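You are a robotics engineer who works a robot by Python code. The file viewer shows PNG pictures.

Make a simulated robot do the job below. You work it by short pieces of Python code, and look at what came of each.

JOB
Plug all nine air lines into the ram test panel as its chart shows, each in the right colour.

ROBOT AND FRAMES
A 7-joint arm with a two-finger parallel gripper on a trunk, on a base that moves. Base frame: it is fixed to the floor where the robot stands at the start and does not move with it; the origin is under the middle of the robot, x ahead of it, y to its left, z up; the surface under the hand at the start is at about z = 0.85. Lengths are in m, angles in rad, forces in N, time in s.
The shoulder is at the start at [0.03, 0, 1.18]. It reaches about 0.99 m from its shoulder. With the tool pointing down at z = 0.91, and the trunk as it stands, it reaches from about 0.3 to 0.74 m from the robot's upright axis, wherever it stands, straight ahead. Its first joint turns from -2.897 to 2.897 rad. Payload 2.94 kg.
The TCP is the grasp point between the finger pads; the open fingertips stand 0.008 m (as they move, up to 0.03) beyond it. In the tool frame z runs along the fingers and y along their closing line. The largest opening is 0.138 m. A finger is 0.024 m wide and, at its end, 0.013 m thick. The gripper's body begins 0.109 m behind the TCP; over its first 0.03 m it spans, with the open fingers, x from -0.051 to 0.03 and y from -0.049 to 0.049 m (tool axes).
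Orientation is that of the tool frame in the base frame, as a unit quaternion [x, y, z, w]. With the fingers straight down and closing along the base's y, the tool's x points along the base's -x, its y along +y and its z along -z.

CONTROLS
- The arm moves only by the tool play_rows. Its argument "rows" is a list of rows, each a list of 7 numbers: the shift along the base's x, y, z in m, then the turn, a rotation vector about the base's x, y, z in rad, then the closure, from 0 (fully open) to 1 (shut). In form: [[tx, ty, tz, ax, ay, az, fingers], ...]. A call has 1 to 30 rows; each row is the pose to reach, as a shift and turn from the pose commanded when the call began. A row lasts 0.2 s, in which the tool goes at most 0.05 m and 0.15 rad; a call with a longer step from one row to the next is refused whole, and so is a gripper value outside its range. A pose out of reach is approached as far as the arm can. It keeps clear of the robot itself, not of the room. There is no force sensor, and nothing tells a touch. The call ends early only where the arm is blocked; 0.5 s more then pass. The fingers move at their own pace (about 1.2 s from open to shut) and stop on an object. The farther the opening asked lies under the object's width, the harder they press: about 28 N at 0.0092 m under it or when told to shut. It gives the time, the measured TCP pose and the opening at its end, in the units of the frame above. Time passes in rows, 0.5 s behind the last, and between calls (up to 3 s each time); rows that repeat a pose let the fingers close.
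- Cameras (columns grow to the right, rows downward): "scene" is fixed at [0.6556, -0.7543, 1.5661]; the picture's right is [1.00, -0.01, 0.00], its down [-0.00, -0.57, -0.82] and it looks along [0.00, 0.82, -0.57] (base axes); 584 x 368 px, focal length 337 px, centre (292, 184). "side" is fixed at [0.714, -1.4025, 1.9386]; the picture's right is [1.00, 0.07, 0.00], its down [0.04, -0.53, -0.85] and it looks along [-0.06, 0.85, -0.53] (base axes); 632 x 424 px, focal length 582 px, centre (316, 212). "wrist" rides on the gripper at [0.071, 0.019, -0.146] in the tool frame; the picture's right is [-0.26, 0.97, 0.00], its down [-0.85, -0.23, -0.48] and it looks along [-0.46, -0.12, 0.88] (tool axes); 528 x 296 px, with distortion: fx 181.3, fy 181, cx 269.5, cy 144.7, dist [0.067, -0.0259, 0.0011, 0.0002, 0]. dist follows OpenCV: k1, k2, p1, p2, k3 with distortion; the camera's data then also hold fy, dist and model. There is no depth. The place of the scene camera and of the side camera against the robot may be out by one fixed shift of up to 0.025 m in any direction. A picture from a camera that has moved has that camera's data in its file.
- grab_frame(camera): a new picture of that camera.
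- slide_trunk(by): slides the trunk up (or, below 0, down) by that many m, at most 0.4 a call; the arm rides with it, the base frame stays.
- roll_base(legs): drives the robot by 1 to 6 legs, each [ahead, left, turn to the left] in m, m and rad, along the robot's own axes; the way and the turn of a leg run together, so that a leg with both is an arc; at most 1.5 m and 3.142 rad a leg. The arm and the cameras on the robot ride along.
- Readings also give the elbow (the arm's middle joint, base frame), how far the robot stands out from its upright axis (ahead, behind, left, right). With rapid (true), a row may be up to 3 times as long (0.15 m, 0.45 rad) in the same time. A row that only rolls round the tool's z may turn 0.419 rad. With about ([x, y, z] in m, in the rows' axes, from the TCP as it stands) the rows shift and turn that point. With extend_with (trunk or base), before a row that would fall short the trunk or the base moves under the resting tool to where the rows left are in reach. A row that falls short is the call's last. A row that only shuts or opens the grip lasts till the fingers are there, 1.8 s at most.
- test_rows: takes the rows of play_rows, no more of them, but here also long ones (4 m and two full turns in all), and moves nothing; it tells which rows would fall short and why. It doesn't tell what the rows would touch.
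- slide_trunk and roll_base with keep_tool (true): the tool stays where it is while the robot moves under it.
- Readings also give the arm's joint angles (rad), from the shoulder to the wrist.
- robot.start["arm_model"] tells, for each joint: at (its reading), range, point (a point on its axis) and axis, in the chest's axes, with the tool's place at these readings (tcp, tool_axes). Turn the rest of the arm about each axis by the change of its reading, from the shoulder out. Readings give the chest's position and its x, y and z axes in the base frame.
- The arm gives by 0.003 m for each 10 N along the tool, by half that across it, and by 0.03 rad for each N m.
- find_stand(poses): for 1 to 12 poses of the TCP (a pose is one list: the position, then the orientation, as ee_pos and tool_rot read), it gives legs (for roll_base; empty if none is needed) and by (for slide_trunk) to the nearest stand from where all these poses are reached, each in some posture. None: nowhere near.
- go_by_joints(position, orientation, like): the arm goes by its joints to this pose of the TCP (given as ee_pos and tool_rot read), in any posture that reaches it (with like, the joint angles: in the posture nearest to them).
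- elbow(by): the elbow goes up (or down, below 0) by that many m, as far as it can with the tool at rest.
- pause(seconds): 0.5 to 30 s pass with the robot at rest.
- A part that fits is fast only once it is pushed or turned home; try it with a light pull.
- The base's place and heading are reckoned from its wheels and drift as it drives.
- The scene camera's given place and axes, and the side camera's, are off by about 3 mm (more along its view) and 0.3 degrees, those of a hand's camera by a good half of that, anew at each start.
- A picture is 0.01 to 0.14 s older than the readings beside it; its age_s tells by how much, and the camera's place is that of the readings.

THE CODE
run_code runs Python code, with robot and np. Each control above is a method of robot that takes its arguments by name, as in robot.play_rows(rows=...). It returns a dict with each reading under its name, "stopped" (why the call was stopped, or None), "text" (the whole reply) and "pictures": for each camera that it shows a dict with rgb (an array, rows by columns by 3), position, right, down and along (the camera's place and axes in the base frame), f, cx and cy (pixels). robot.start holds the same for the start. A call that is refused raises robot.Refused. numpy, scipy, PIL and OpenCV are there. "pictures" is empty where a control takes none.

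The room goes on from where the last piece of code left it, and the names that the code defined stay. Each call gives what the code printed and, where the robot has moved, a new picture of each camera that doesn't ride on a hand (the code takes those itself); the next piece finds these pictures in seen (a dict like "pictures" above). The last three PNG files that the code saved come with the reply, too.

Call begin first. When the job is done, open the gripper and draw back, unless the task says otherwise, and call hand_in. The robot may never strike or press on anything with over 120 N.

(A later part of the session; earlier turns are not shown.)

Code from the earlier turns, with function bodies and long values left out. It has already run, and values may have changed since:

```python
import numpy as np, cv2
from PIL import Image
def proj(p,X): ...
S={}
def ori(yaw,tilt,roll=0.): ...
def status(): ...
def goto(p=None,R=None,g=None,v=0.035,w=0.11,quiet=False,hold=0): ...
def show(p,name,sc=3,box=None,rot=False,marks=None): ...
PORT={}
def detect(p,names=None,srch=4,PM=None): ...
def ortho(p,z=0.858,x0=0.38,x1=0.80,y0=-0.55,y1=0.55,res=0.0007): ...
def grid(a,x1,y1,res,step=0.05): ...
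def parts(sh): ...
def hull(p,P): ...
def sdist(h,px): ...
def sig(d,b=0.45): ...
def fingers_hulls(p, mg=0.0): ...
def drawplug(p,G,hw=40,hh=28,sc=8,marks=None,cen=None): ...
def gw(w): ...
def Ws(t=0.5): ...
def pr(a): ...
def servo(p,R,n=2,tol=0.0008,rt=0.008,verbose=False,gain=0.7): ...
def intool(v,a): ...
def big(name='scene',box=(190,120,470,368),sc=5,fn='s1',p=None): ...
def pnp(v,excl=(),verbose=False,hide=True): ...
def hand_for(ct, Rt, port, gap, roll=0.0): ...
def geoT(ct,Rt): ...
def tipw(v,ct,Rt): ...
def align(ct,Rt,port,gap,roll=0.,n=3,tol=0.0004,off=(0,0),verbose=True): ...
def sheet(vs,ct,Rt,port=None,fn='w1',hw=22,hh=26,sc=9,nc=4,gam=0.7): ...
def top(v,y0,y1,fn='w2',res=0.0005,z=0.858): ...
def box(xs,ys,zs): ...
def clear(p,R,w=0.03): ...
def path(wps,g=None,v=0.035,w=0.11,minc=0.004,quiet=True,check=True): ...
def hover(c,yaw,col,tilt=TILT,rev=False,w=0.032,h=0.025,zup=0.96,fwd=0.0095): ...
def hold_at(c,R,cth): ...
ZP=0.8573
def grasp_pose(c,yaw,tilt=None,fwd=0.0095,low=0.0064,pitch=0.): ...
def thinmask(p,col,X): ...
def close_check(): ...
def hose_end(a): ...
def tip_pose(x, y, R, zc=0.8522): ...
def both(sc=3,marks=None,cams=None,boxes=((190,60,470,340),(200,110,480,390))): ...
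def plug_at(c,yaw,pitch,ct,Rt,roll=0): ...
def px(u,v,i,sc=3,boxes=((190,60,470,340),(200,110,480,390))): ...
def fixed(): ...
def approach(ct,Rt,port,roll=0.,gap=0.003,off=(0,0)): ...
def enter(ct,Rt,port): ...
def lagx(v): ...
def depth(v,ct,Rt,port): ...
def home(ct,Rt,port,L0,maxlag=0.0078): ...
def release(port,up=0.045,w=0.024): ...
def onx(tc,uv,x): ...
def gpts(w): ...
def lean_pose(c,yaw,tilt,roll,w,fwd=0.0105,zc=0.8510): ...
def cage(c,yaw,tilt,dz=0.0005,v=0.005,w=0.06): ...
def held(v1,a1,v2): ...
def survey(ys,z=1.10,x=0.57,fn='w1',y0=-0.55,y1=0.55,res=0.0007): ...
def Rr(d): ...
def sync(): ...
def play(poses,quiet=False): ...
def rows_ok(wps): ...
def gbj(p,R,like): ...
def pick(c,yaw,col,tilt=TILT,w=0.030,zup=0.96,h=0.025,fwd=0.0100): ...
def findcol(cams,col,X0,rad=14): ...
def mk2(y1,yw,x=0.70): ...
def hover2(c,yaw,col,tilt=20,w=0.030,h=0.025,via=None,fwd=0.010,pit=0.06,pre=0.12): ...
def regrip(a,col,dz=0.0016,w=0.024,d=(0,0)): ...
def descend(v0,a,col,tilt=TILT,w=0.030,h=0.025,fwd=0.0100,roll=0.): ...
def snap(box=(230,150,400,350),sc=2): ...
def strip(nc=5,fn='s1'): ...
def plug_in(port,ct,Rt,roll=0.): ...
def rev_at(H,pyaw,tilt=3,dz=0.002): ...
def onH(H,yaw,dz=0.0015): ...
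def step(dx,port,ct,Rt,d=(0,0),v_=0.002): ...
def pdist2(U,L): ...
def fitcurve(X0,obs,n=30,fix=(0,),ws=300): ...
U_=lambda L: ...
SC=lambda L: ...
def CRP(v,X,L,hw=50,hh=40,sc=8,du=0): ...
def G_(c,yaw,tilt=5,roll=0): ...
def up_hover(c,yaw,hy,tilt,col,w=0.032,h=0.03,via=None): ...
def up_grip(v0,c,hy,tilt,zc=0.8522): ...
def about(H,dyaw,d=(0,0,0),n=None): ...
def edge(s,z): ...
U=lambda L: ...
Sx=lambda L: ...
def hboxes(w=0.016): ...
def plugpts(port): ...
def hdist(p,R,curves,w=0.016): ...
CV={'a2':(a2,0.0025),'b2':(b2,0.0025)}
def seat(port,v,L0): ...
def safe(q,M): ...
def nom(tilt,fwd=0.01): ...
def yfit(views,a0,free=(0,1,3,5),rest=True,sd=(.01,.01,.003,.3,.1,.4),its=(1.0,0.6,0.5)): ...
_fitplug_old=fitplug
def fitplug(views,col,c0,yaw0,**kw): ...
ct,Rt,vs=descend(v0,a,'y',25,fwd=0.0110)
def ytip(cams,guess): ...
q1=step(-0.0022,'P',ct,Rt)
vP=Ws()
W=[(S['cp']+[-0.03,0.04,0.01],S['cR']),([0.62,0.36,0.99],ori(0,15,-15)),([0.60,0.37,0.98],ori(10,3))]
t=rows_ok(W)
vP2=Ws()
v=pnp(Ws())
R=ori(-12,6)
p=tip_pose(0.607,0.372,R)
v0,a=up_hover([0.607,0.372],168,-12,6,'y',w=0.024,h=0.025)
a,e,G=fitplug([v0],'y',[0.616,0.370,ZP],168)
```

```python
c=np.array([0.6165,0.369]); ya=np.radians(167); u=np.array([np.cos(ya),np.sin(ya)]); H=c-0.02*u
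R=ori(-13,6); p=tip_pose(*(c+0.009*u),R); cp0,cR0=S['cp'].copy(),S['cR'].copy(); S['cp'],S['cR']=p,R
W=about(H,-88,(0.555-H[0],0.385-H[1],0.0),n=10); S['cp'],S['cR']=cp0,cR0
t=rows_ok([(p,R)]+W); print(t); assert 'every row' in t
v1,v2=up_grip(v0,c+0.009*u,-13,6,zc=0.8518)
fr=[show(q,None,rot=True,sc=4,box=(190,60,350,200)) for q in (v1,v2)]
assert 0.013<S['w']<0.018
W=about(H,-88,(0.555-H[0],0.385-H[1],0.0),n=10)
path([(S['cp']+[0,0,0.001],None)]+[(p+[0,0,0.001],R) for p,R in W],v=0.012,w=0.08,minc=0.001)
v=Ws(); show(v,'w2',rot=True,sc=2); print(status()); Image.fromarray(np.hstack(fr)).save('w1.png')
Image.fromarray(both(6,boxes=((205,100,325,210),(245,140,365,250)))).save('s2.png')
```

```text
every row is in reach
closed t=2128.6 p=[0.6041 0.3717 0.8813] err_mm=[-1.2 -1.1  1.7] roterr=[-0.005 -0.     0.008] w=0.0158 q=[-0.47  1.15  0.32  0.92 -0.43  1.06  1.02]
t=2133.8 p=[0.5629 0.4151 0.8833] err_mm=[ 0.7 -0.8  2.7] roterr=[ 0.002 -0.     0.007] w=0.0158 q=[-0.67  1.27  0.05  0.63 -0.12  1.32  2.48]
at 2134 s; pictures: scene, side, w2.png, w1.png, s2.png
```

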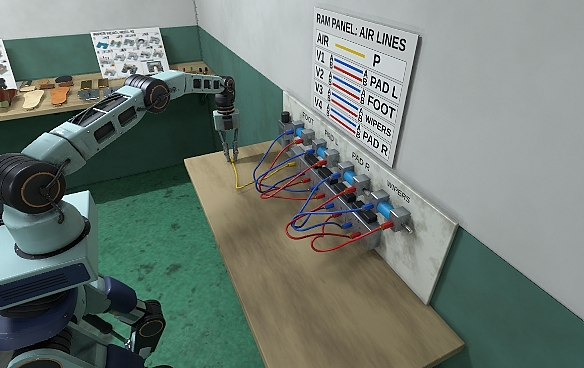

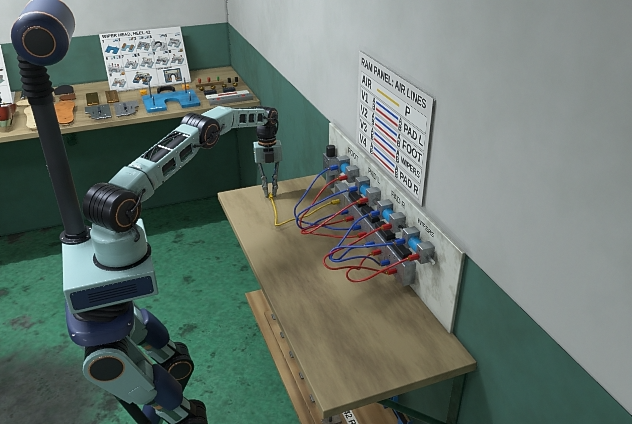

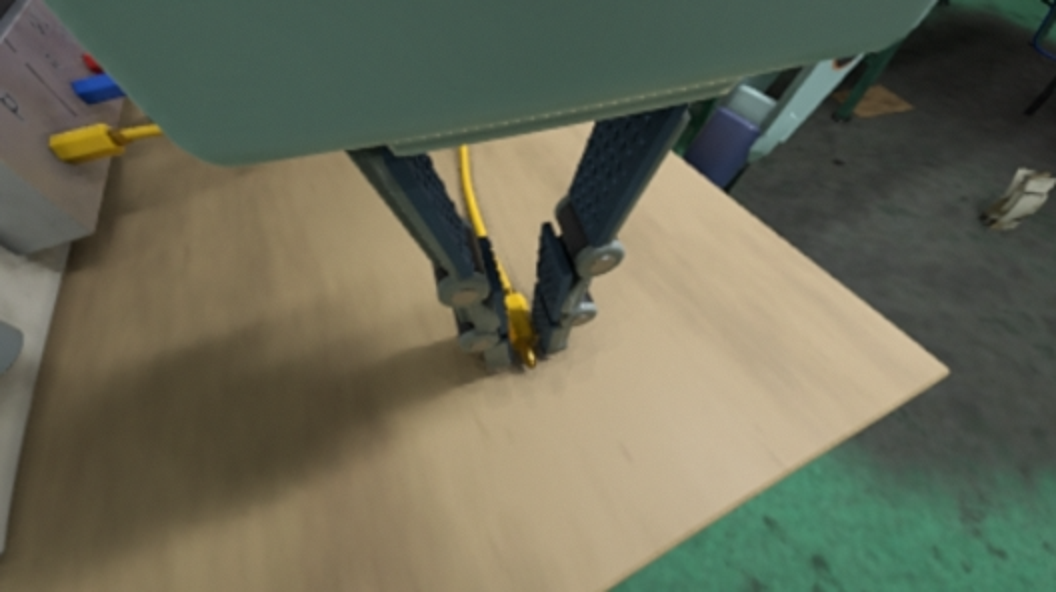

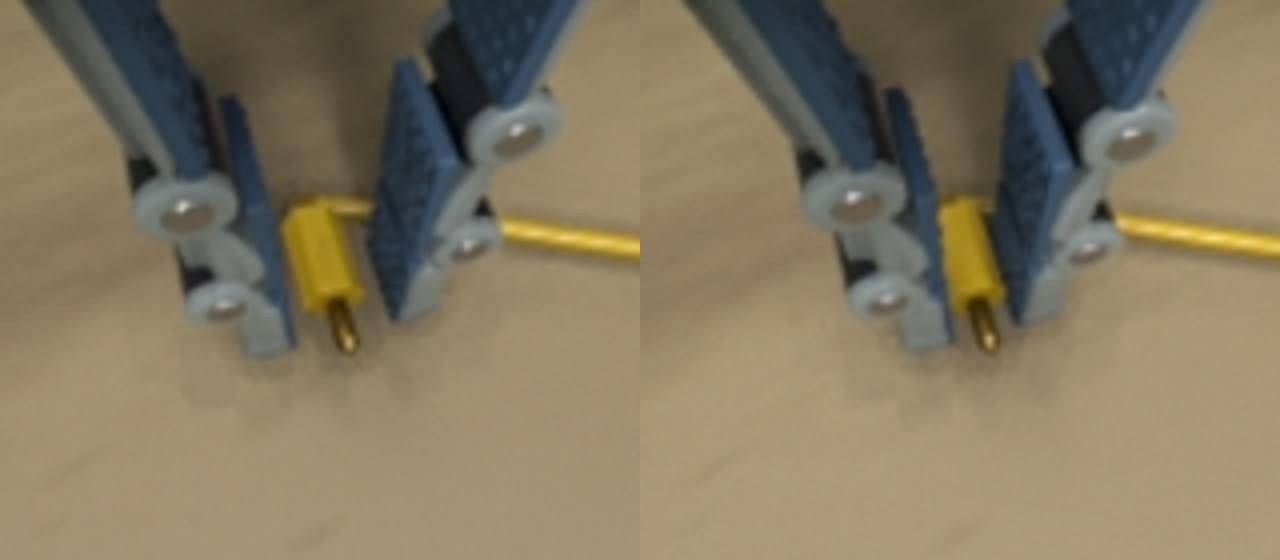

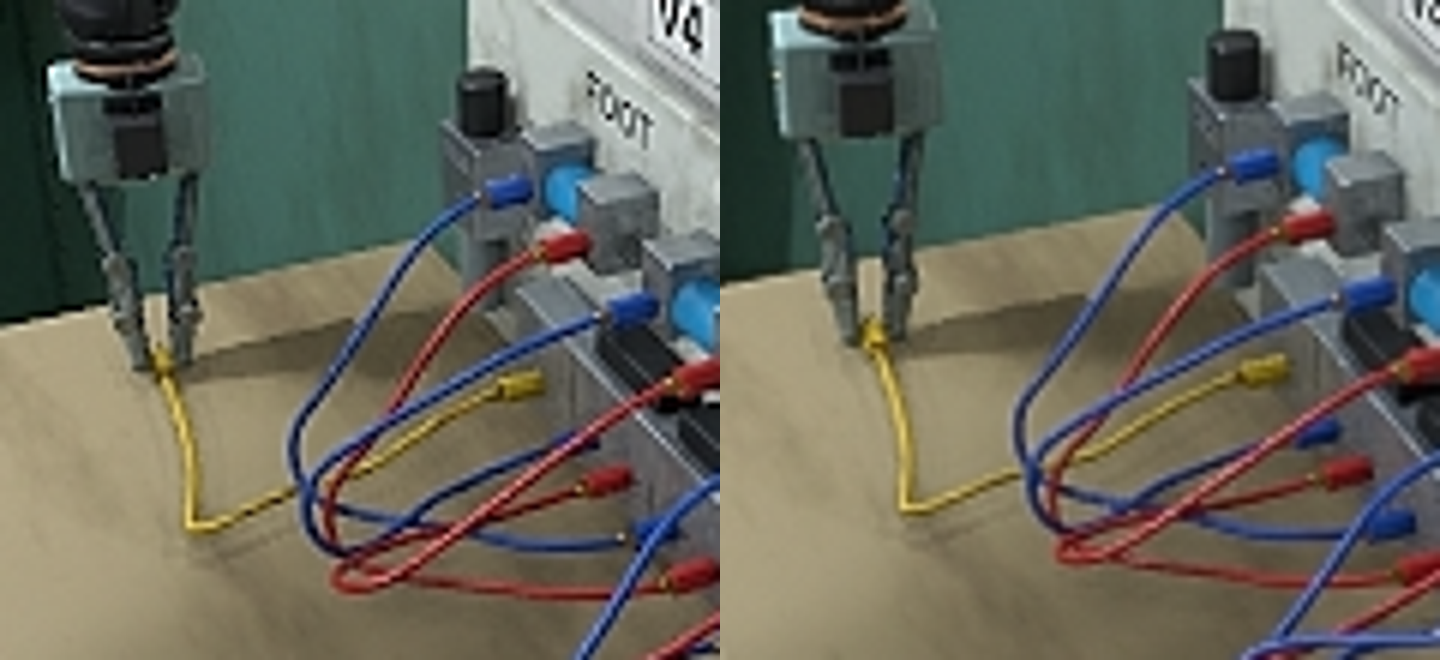

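```python
path([(S['cp']-[0,0,0.001],None)],v=0.01,minc=0.001)
goto(g=gw(0.028),quiet=True)
path([(S['cp']+[0,0,0.03],None)],v=0.02,minc=0.001)
v=Ws(); a,e,G=fitplug([v],'y',[0.559,0.405,ZP],79); print(pr(a),e); Image.fromarray(drawplug(v,G,60,45,6)).save('w3.png')
via=[([0.53,0.38,0.98],ori(-70,3)),([0.52,0.37,1.0],ori(0,5))]
assert 'every row' in rows_ok(via); path(via)
a[2]=ZP; v0,a,G=hover2(a[:3],np.degrees(a[3]),'y',20,via=[([0.53,0.37,1.0],ori(60,15))],pre=0.06)
```

```text
c=[0.5619 0.4029 0.8581] ypr=[ 82.6   0.  -14.5] 0.2011798755119485
clear at grasp (0.0334, 'kn')
c=[0.5601 0.4037 0.8583] ypr=[83.   0.  20.6] 0.078 t=2145.7 p=[0.5608 0.3906 0.9119] err_mm=[ 0.3 -0.9  3.7] roterr=[-0.001 -0.004  0.006] w=0.0297 q=[-0.05  1.07  0.83  1.35 -0.62  0.77 -0.56]
at 2146 s; pictures: scene, side, w3.png, w1.png, w2.png
```

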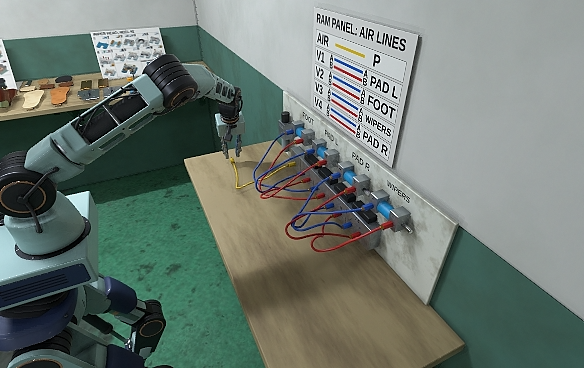

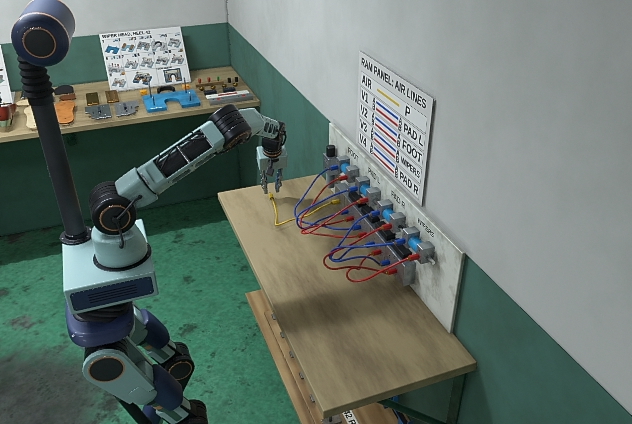

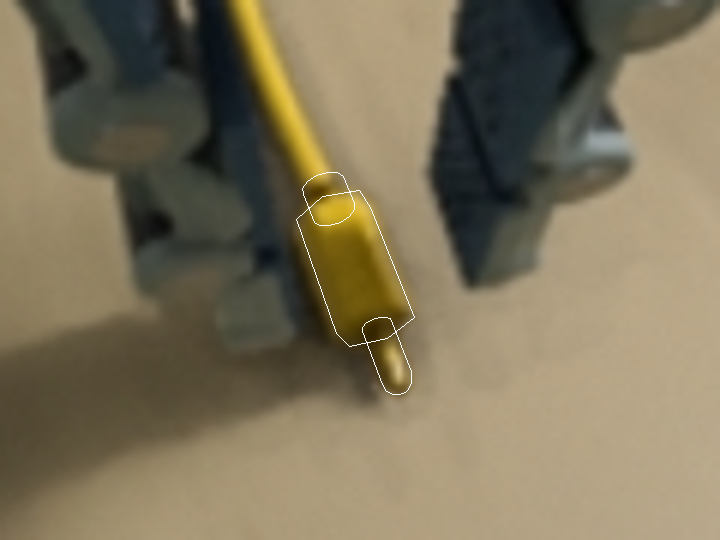

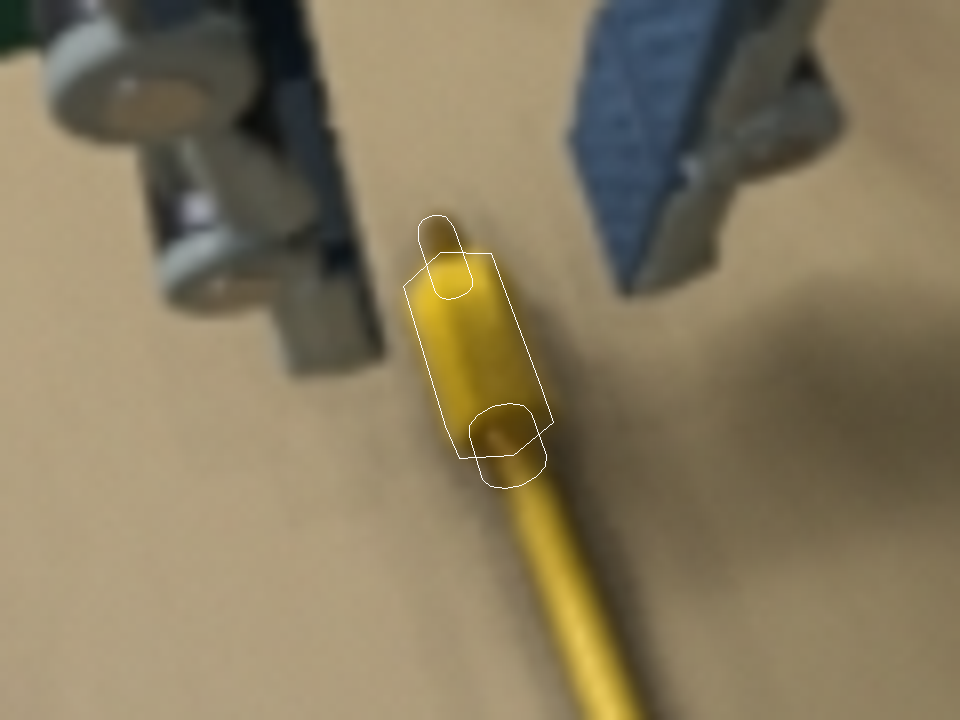

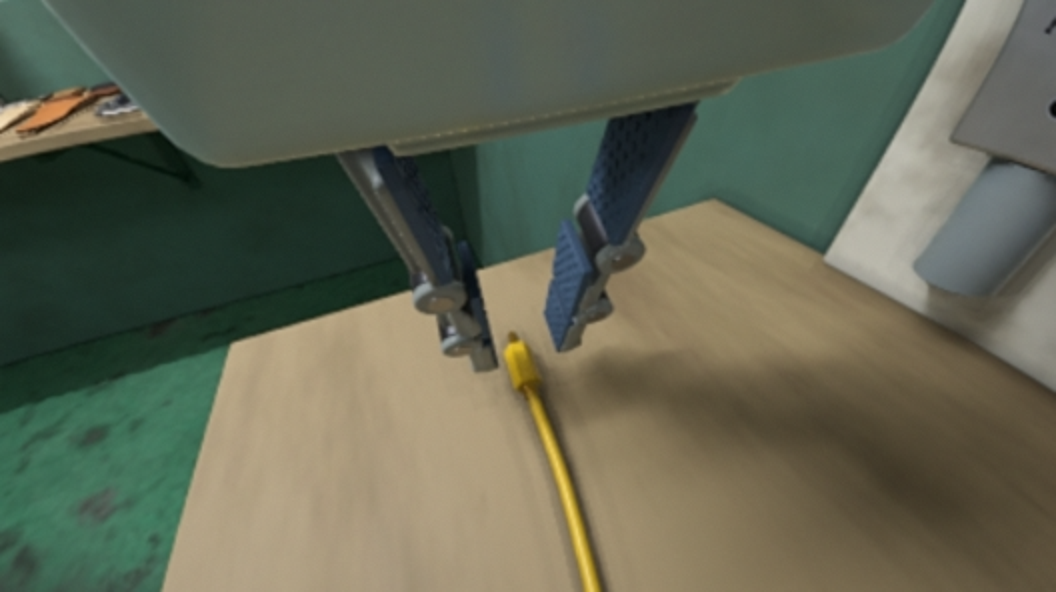

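```python
a[2]=ZP
ct,Rt,vs=descend(v0,a,'y',20); print(ct,Rt,status()); sheet(vs[1:],ct,Rt,sc=14); show(vs[-1],'w2',rot=True,sc=2);
```

```text
low c=[0.5603 0.403  0.8582] ypr=[81.3  0.  19.6] 0.101 corner z 0.8508 [-0.002  -0.001   0.0272]
closed t=2151.8 p=[0.5578 0.3924 0.8827] err_mm=[ 1.3 -0.8  1.3] roterr=[0.001 0.    0.007] w=0.0165 q=[-0.05  1.13  0.83  1.35 -0.66  0.74 -0.55]
[-0.002   0.0008  0.0272] [[-0.939   0.     -0.3439]
 [ 0.      1.      0.    ]
 [ 0.3439  0.     -0.939 ]] t=2151.8 p=[0.5578 0.3924 0.8827] err_mm=[ 1.3 -0.8  1.3] roterr=[0.001 0.    0.007] w=0.0165 q=[-0.05  1.13  0.83  1.35 -0.66  0.74 -0.55]
at 2152 s; pictures: scene, side, w1.png, w2.png
```

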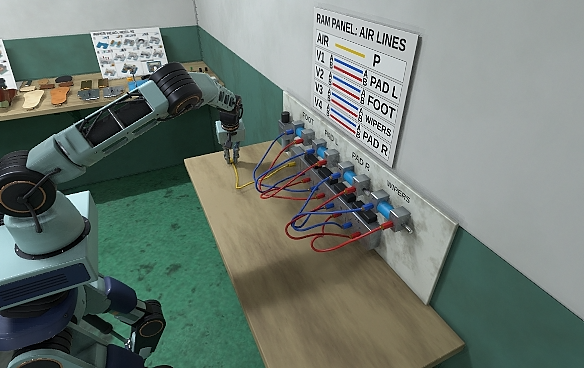

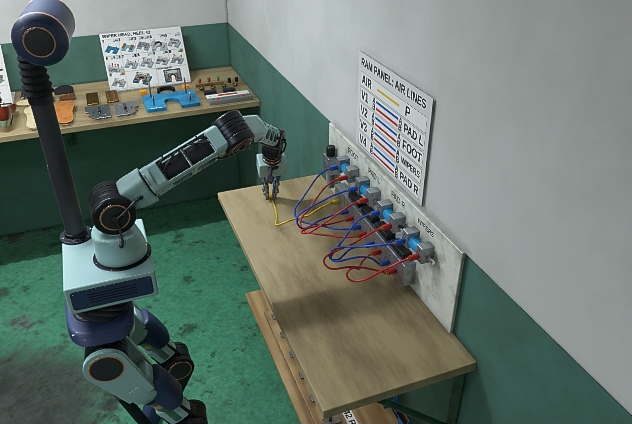

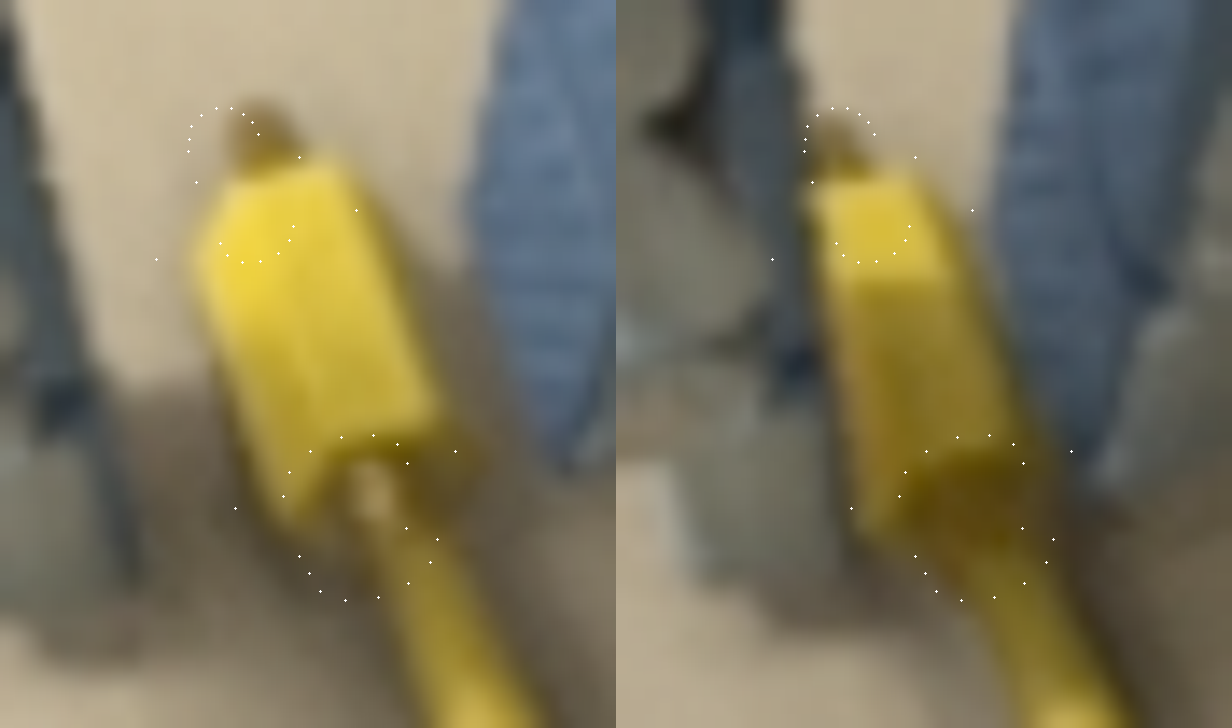

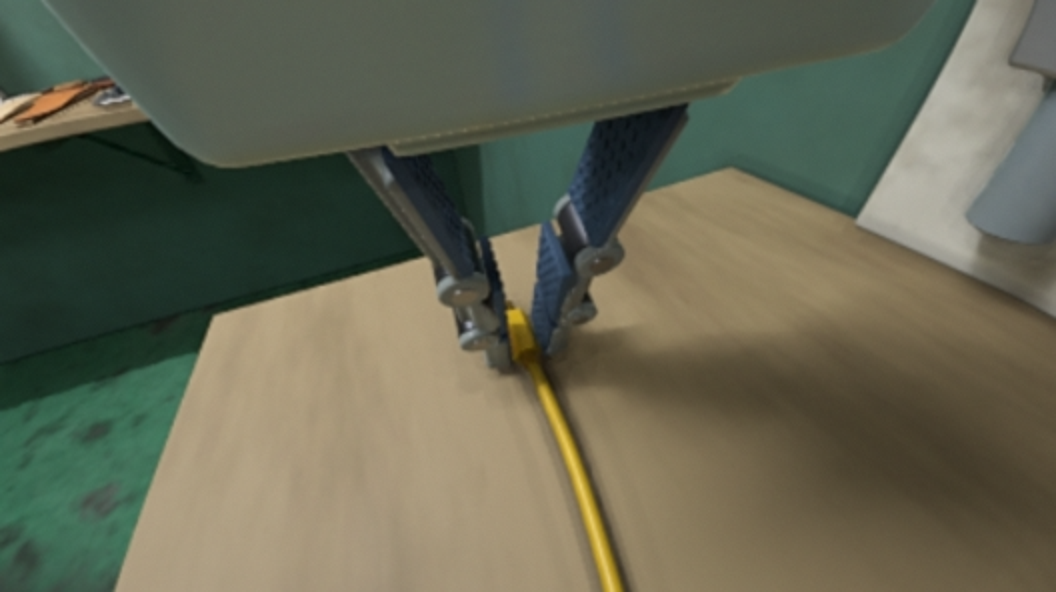

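```python
goto(g=gw(0.028),quiet=True); v1=Ws()
a0=np.r_[v1['tp']+v1['tR']@ct,np.radians([83,0,0])]; a0[2]=ZP
out=[]
for fr_ in ((0,1,3),(0,1,3,5)):
    b,e,G=yfit([v1],a0,fr_); print(pr(b),round(e,4),intool(v1,b)[0],np.degrees(np.arctan2(-v1['tR'][1,0],-v1['tR'][0,0]))); out.append(drawplug(v1,G,22,26,14,cen=a0[:3]))
b2,e,G=_fitplug_old([v1],'y',a0[:3],83); print(pr(b2),e); out.append(drawplug(v1,G,22,26,14,cen=a0[:3]))
Image.fromarray(np.hstack(out)).save('w1.png')
```

```text
c=[0.5579 0.4043 0.8573] ypr=[85.3  0.   0. ] 0.1044 [-0.0027  0.0015  0.0285] 83.09348527521357
c=[0.5577 0.4037 0.8582] ypr=[85.1  0.  16.7] 0.097 [-0.0024  0.0016  0.0274] 83.09348527521357
c=[0.5575 0.4024 0.8573] ypr=[82.9 -0.   0.1] 0.07973680452403552
at 2153 s; pictures: scene, side, w1.png
```

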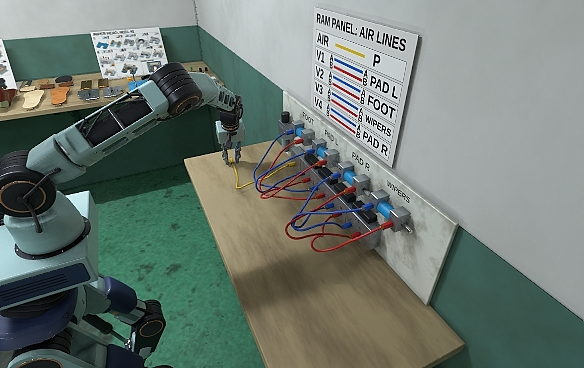

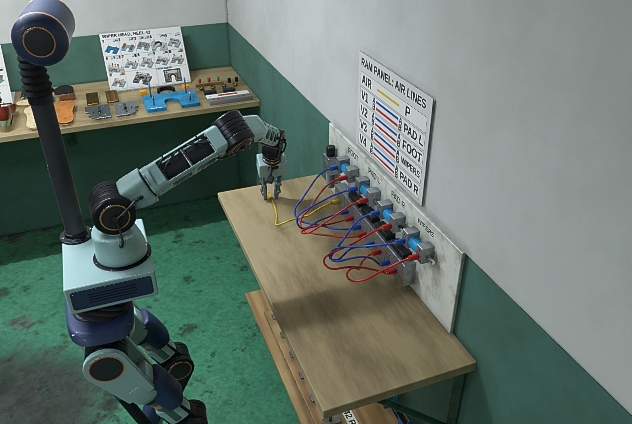

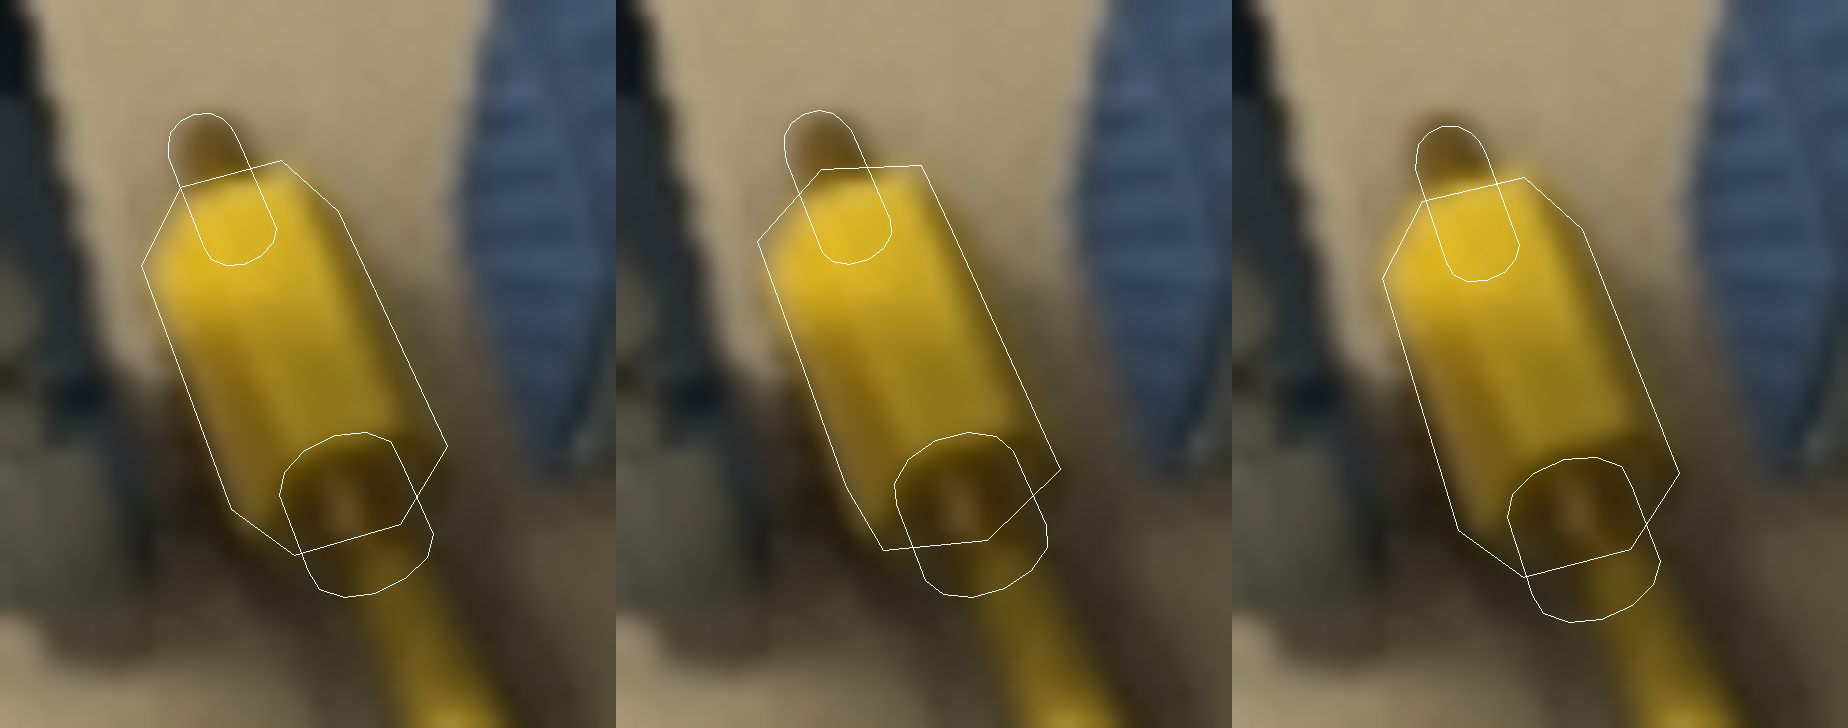

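```python
a1=np.r_[0.5578,0.4038,ZP,np.radians([84.5,0,0])]
p,R=grasp_pose(a1[:3],84.5,20,fwd=0.0102); err=v1['tp']-S['cp']
path([(p-err+[0,0,0.001],R)],v=0.008,minc=0.001); v1=servo(p,R,n=2,verbose=True)
b,e,G=yfit([v1],a1,(0,1,3)); b[:2]-=0.0005*np.array([np.cos(b[3]),np.sin(b[3])]); print(pr(b),intool(v1,b)[0],'corner',(v1['tp']+v1['tR']@[.012,0,.03])[2])
v2=close_check(); ct,Rt=held(v1,b,v2); print(ct); sheet([v1,v2],ct,Rt,sc=14);
```

```text
servo [ 0.8 -0.4 -1.7] [ 0.     0.003 -0.003]
   servo [ 1.1 -1.2  0.4] [-0.     0.004 -0.002]
   servo [-0.2  1.5 -0.6] [ 0.     0.004 -0.004]
c=[0.5582 0.4043 0.8573] ypr=[84.9  0.   0. ] [-0.0035  0.0001  0.0294] corner 0.8514704225334325
closed t=2157.7 p=[0.5564 0.3916 0.8827] err_mm=[-0.2 -1.   1.1] roterr=[0.003 0.001 0.006] w=0.0162 q=[-0.05  1.13  0.84  1.34 -0.66  0.76 -0.58]
[-0.0035  0.0008  0.0294]
at 2158 s; pictures: scene, side, w1.png
```

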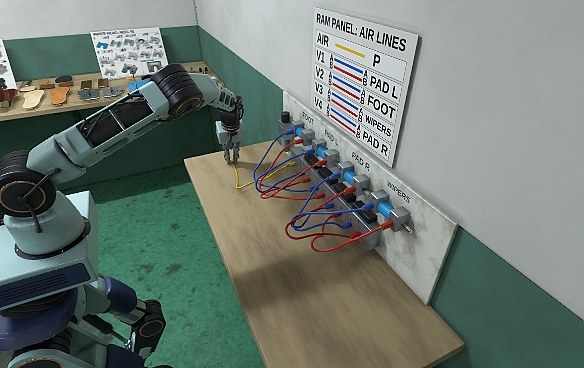

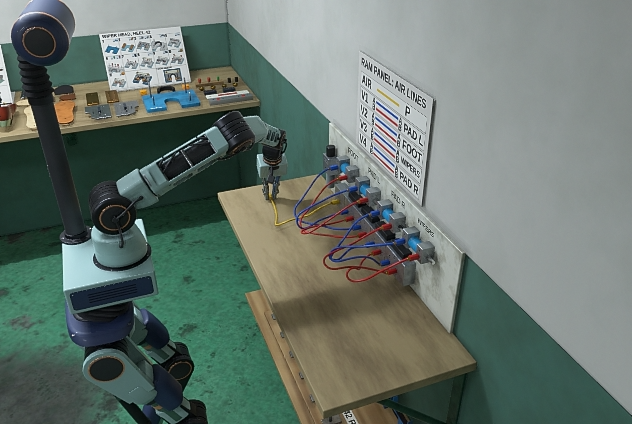

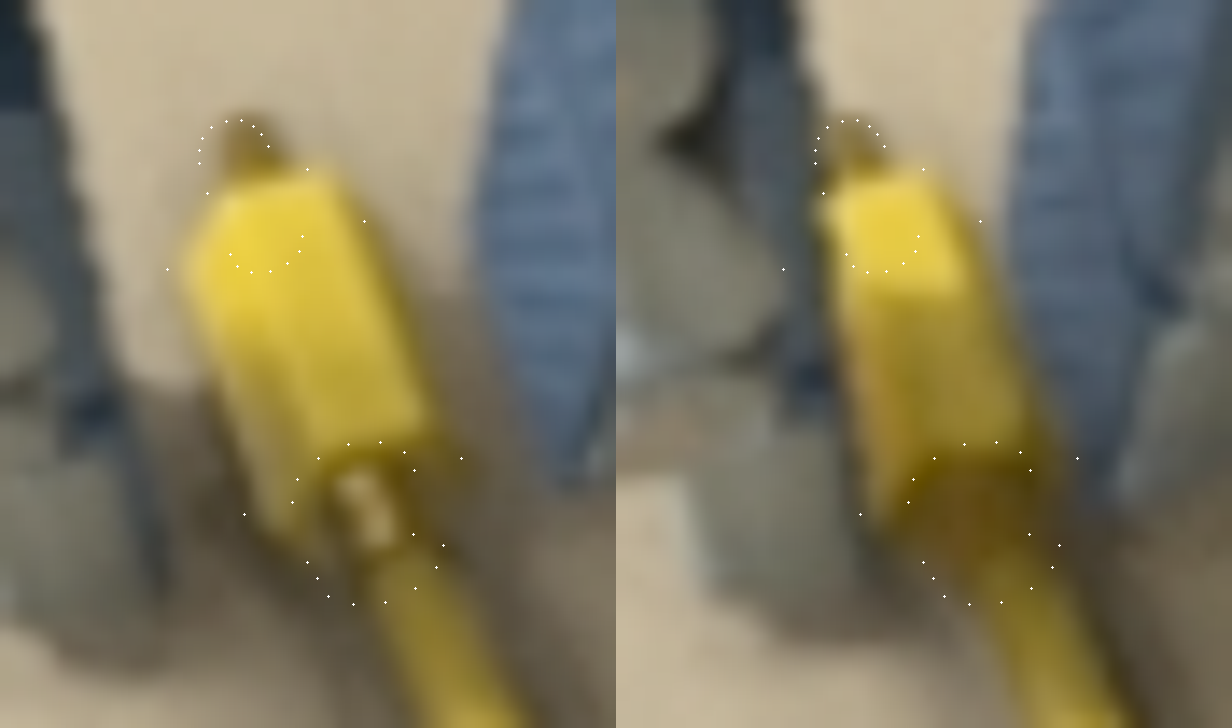

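```python
goto(g=gw(0.022),quiet=True); ya=np.radians(84.5)
goto(S['cp']+[0.0018*np.cos(ya),0.0018*np.sin(ya),-0.0007],quiet=True,v=0.004); v1=Ws()
b,e,G=yfit([v1],a1,(0,1,3)); b[:2]-=0.0005*np.array([np.cos(b[3]),np.sin(b[3])]); print(pr(b),intool(v1,b)[0],'corner',(v1['tp']+v1['tR']@[.012,0,.03])[2])
v2=close_check(); ct,Rt=held(v1,b,v2); print(ct); sheet([v1,v2],ct,Rt,sc=14);
```

```text
c=[0.5583 0.4061 0.8573] ypr=[89.4  0.   0. ] [-0.0029 -0.0002  0.0276] corner 0.8498802913092245
closed t=2161.5 p=[0.5571 0.3939 0.8814] err_mm=[ 0.4 -0.5  0.5] roterr=[0.003 0.001 0.006] w=0.0158 q=[-0.05  1.14  0.84  1.34 -0.66  0.76 -0.58]
[-0.0029  0.0008  0.0276]
at 2162 s; pictures: scene, side, w1.png
```

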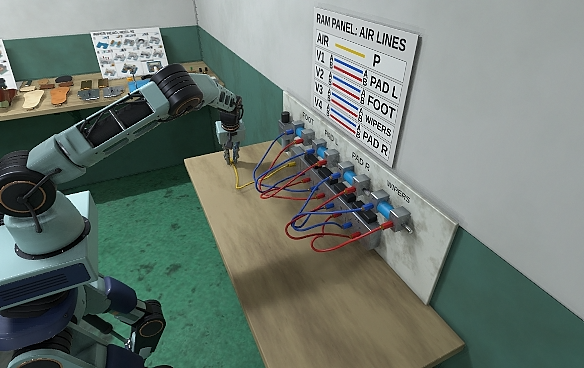

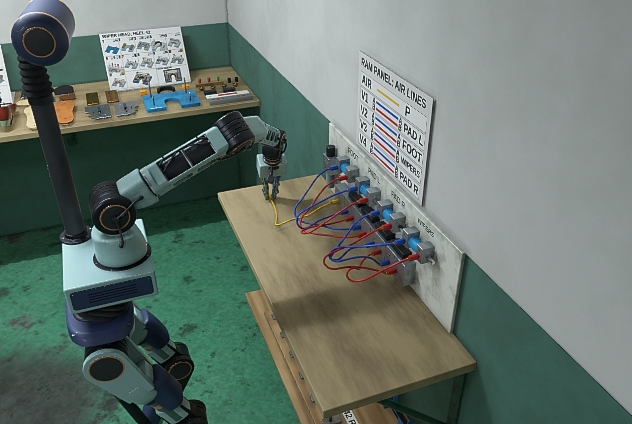

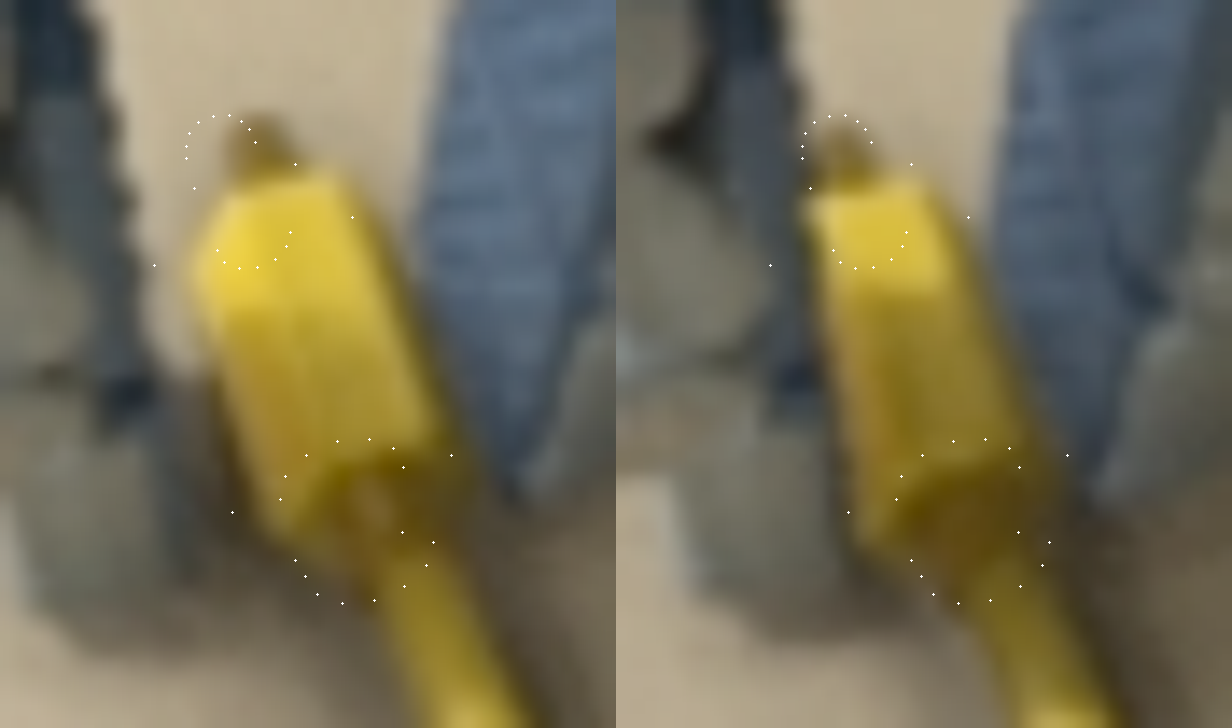

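```python
ct=np.array([-0.0016,0.0008,0.0281])
W=[plug_at([0.56,0.40,0.89],84,0,ct,Rt),plug_at([0.59,0.385,0.94],55,2,ct,Rt),plug_at([0.64,0.36,0.975],22,0,ct,Rt),plug_at([0.69,0.341,0.974],0,0,ct,Rt)]
print([hdist(p,R,CV)[:3] for p,R in W]); t=rows_ok(W+[hand_for(ct,Rt,'AIR',-0.026)]); print(t); assert 'every row' in t
ims=[]; bx=(200,95,320,210)
path(W[:1],v=0.012,minc=0.001); snap(bx,4)
for w_ in W[1:]:
    path([w_],v=0.015,w=0.08); snap(bx,4)
strip(4); va=pnp(Ws(),verbose=True); show(va,'w2',rot=True,sc=2); print(status()); sheet([v2,va],ct,Rt,sc=14);
```

```text
[(0.0963, 'a2', 'cam'), (0.1134, 'a2', 'body'), (0.1047, 'a2', 'kn'), (0.0777, 'a2', 'kn')]
every row is in reach
t=2168.7 p=[0.6792 0.3402 1.0017] err_mm=[0.5 0.  1.9] roterr=[-0.001  0.001  0.   ] w=0.0158 q=[-0.4   0.96  0.33  0.99 -0.55  0.97  0.8 ]
at 2169 s; pictures: scene, side, s1.png, w2.png, w1.png
```

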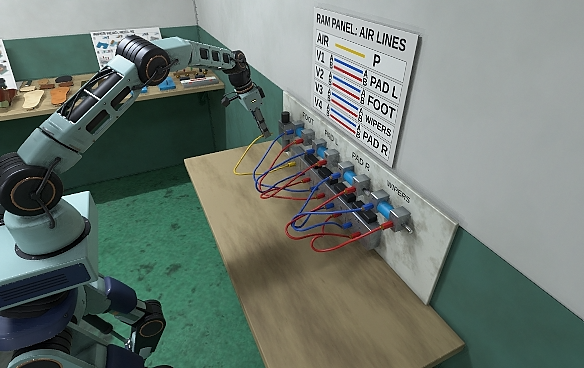

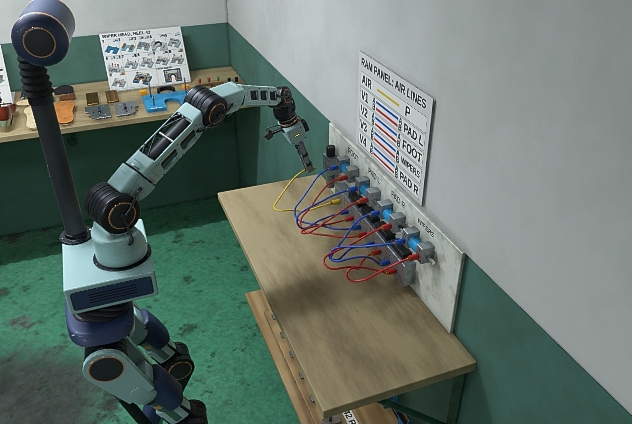

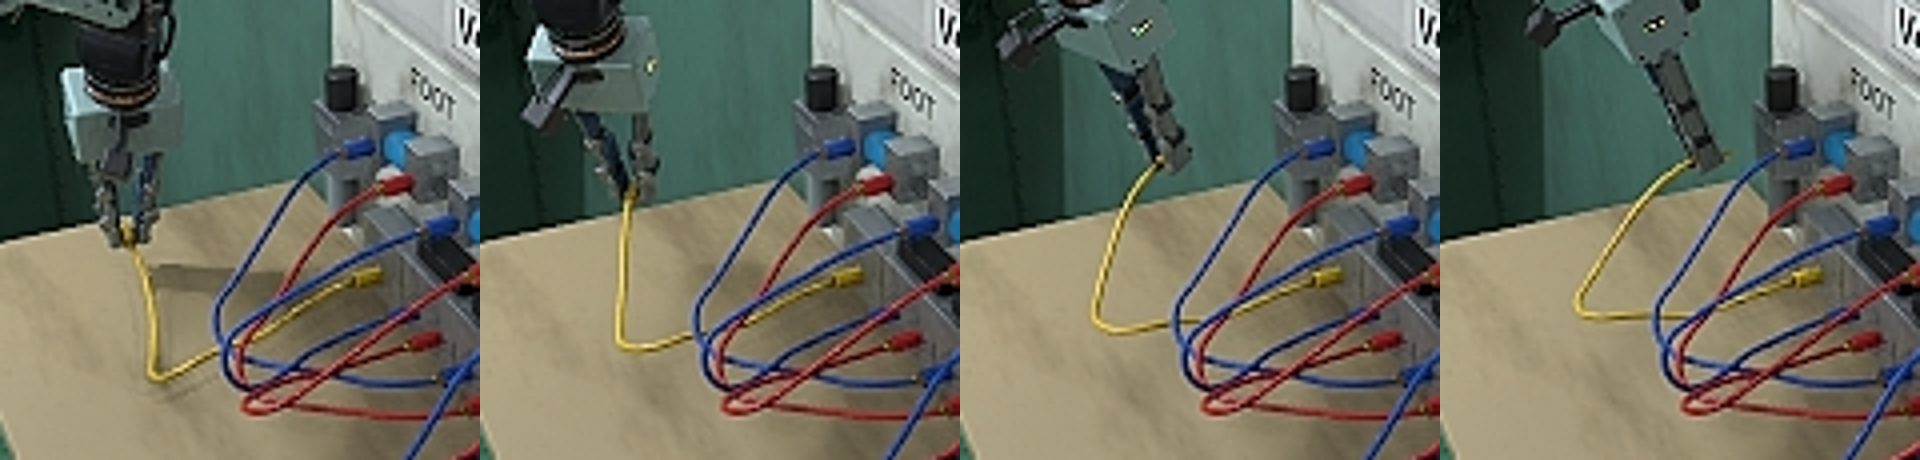

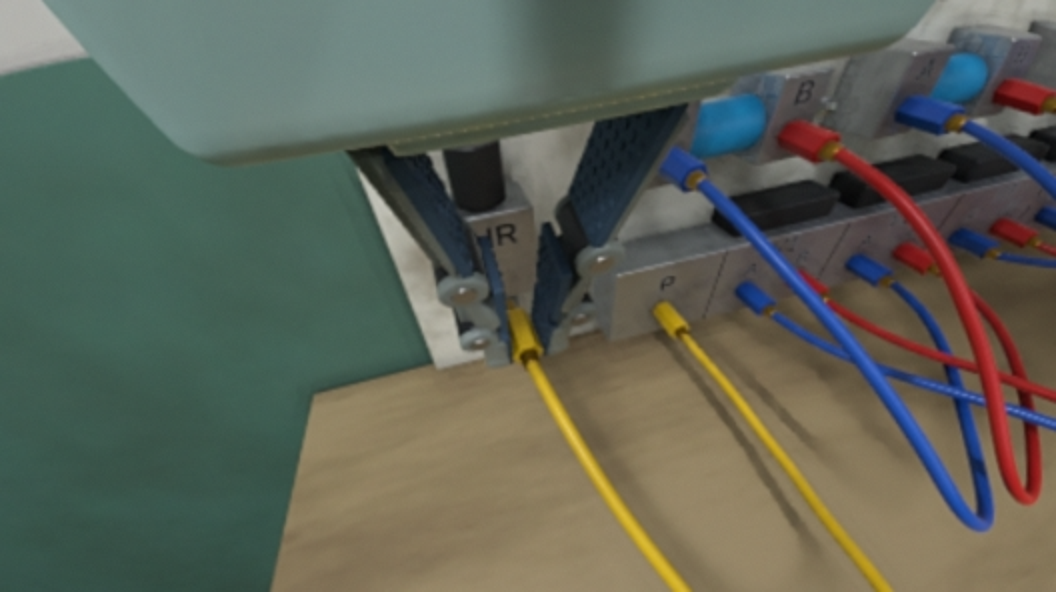

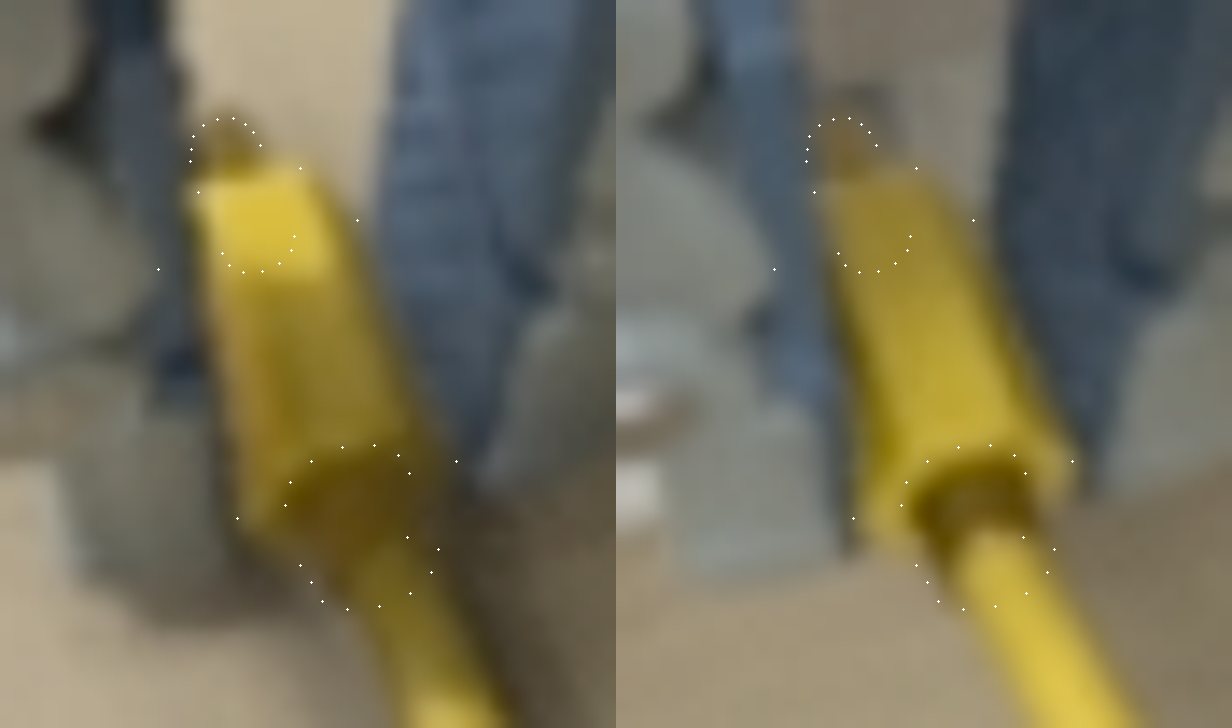

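```python
p,R=hand_for(ct,Rt,'AIR',0.018,0); vv=[]
for d in (np.array([0,0.007,0]),np.array([0.006,0.006,0.002])):
    path([(p+d,R)],v=0.008); q=Ws(); vv.append(q); print(detect(q,['AIR'],srch=3),proj(q,PORT['AIR']))
v=approach(ct,Rt,'AIR',0); L0=lagx(v); print(L0,status())
sheet(vv+[v],ct,Rt,'AIR',sc=11,hw=24,hh=32); show(v,'w2',rot=True,sc=2);
```

```text
{'AIR': (np.float64(270.9484157583299), np.float64(152.1826723640974), np.float64(0.0027518440643620554))} [[270.6974 153.1625]]
{'AIR': (np.float64(270.22818342985994), np.float64(148.14530228773674), np.float64(0.0026038122599666763))} [[269.8813 148.9127]]
clear at home (0.002, 'tip')
   align 0 [0.48 1.19 1.41] [-0.    -0.    -0.004]
   align 0 [ 0.11 -0.41 -1.47] [-0.     0.001 -0.004]
   align 0 [-0.19  0.88  0.16] [-0.001  0.    -0.004]
   align 0 [ 0.29 -1.93  0.31] [-0.001  0.    -0.005]
0.00045362197315135244 t=2176.5 p=[0.7087 0.342  0.9973] err_mm=[0.6 0.1 1.5] roterr=[ 0.    -0.002  0.003] w=0.0158 q=[-0.41  1.07  0.33  0.77 -0.54  1.06  0.73]
at 2176 s; pictures: scene, side, w1.png, w2.png
```

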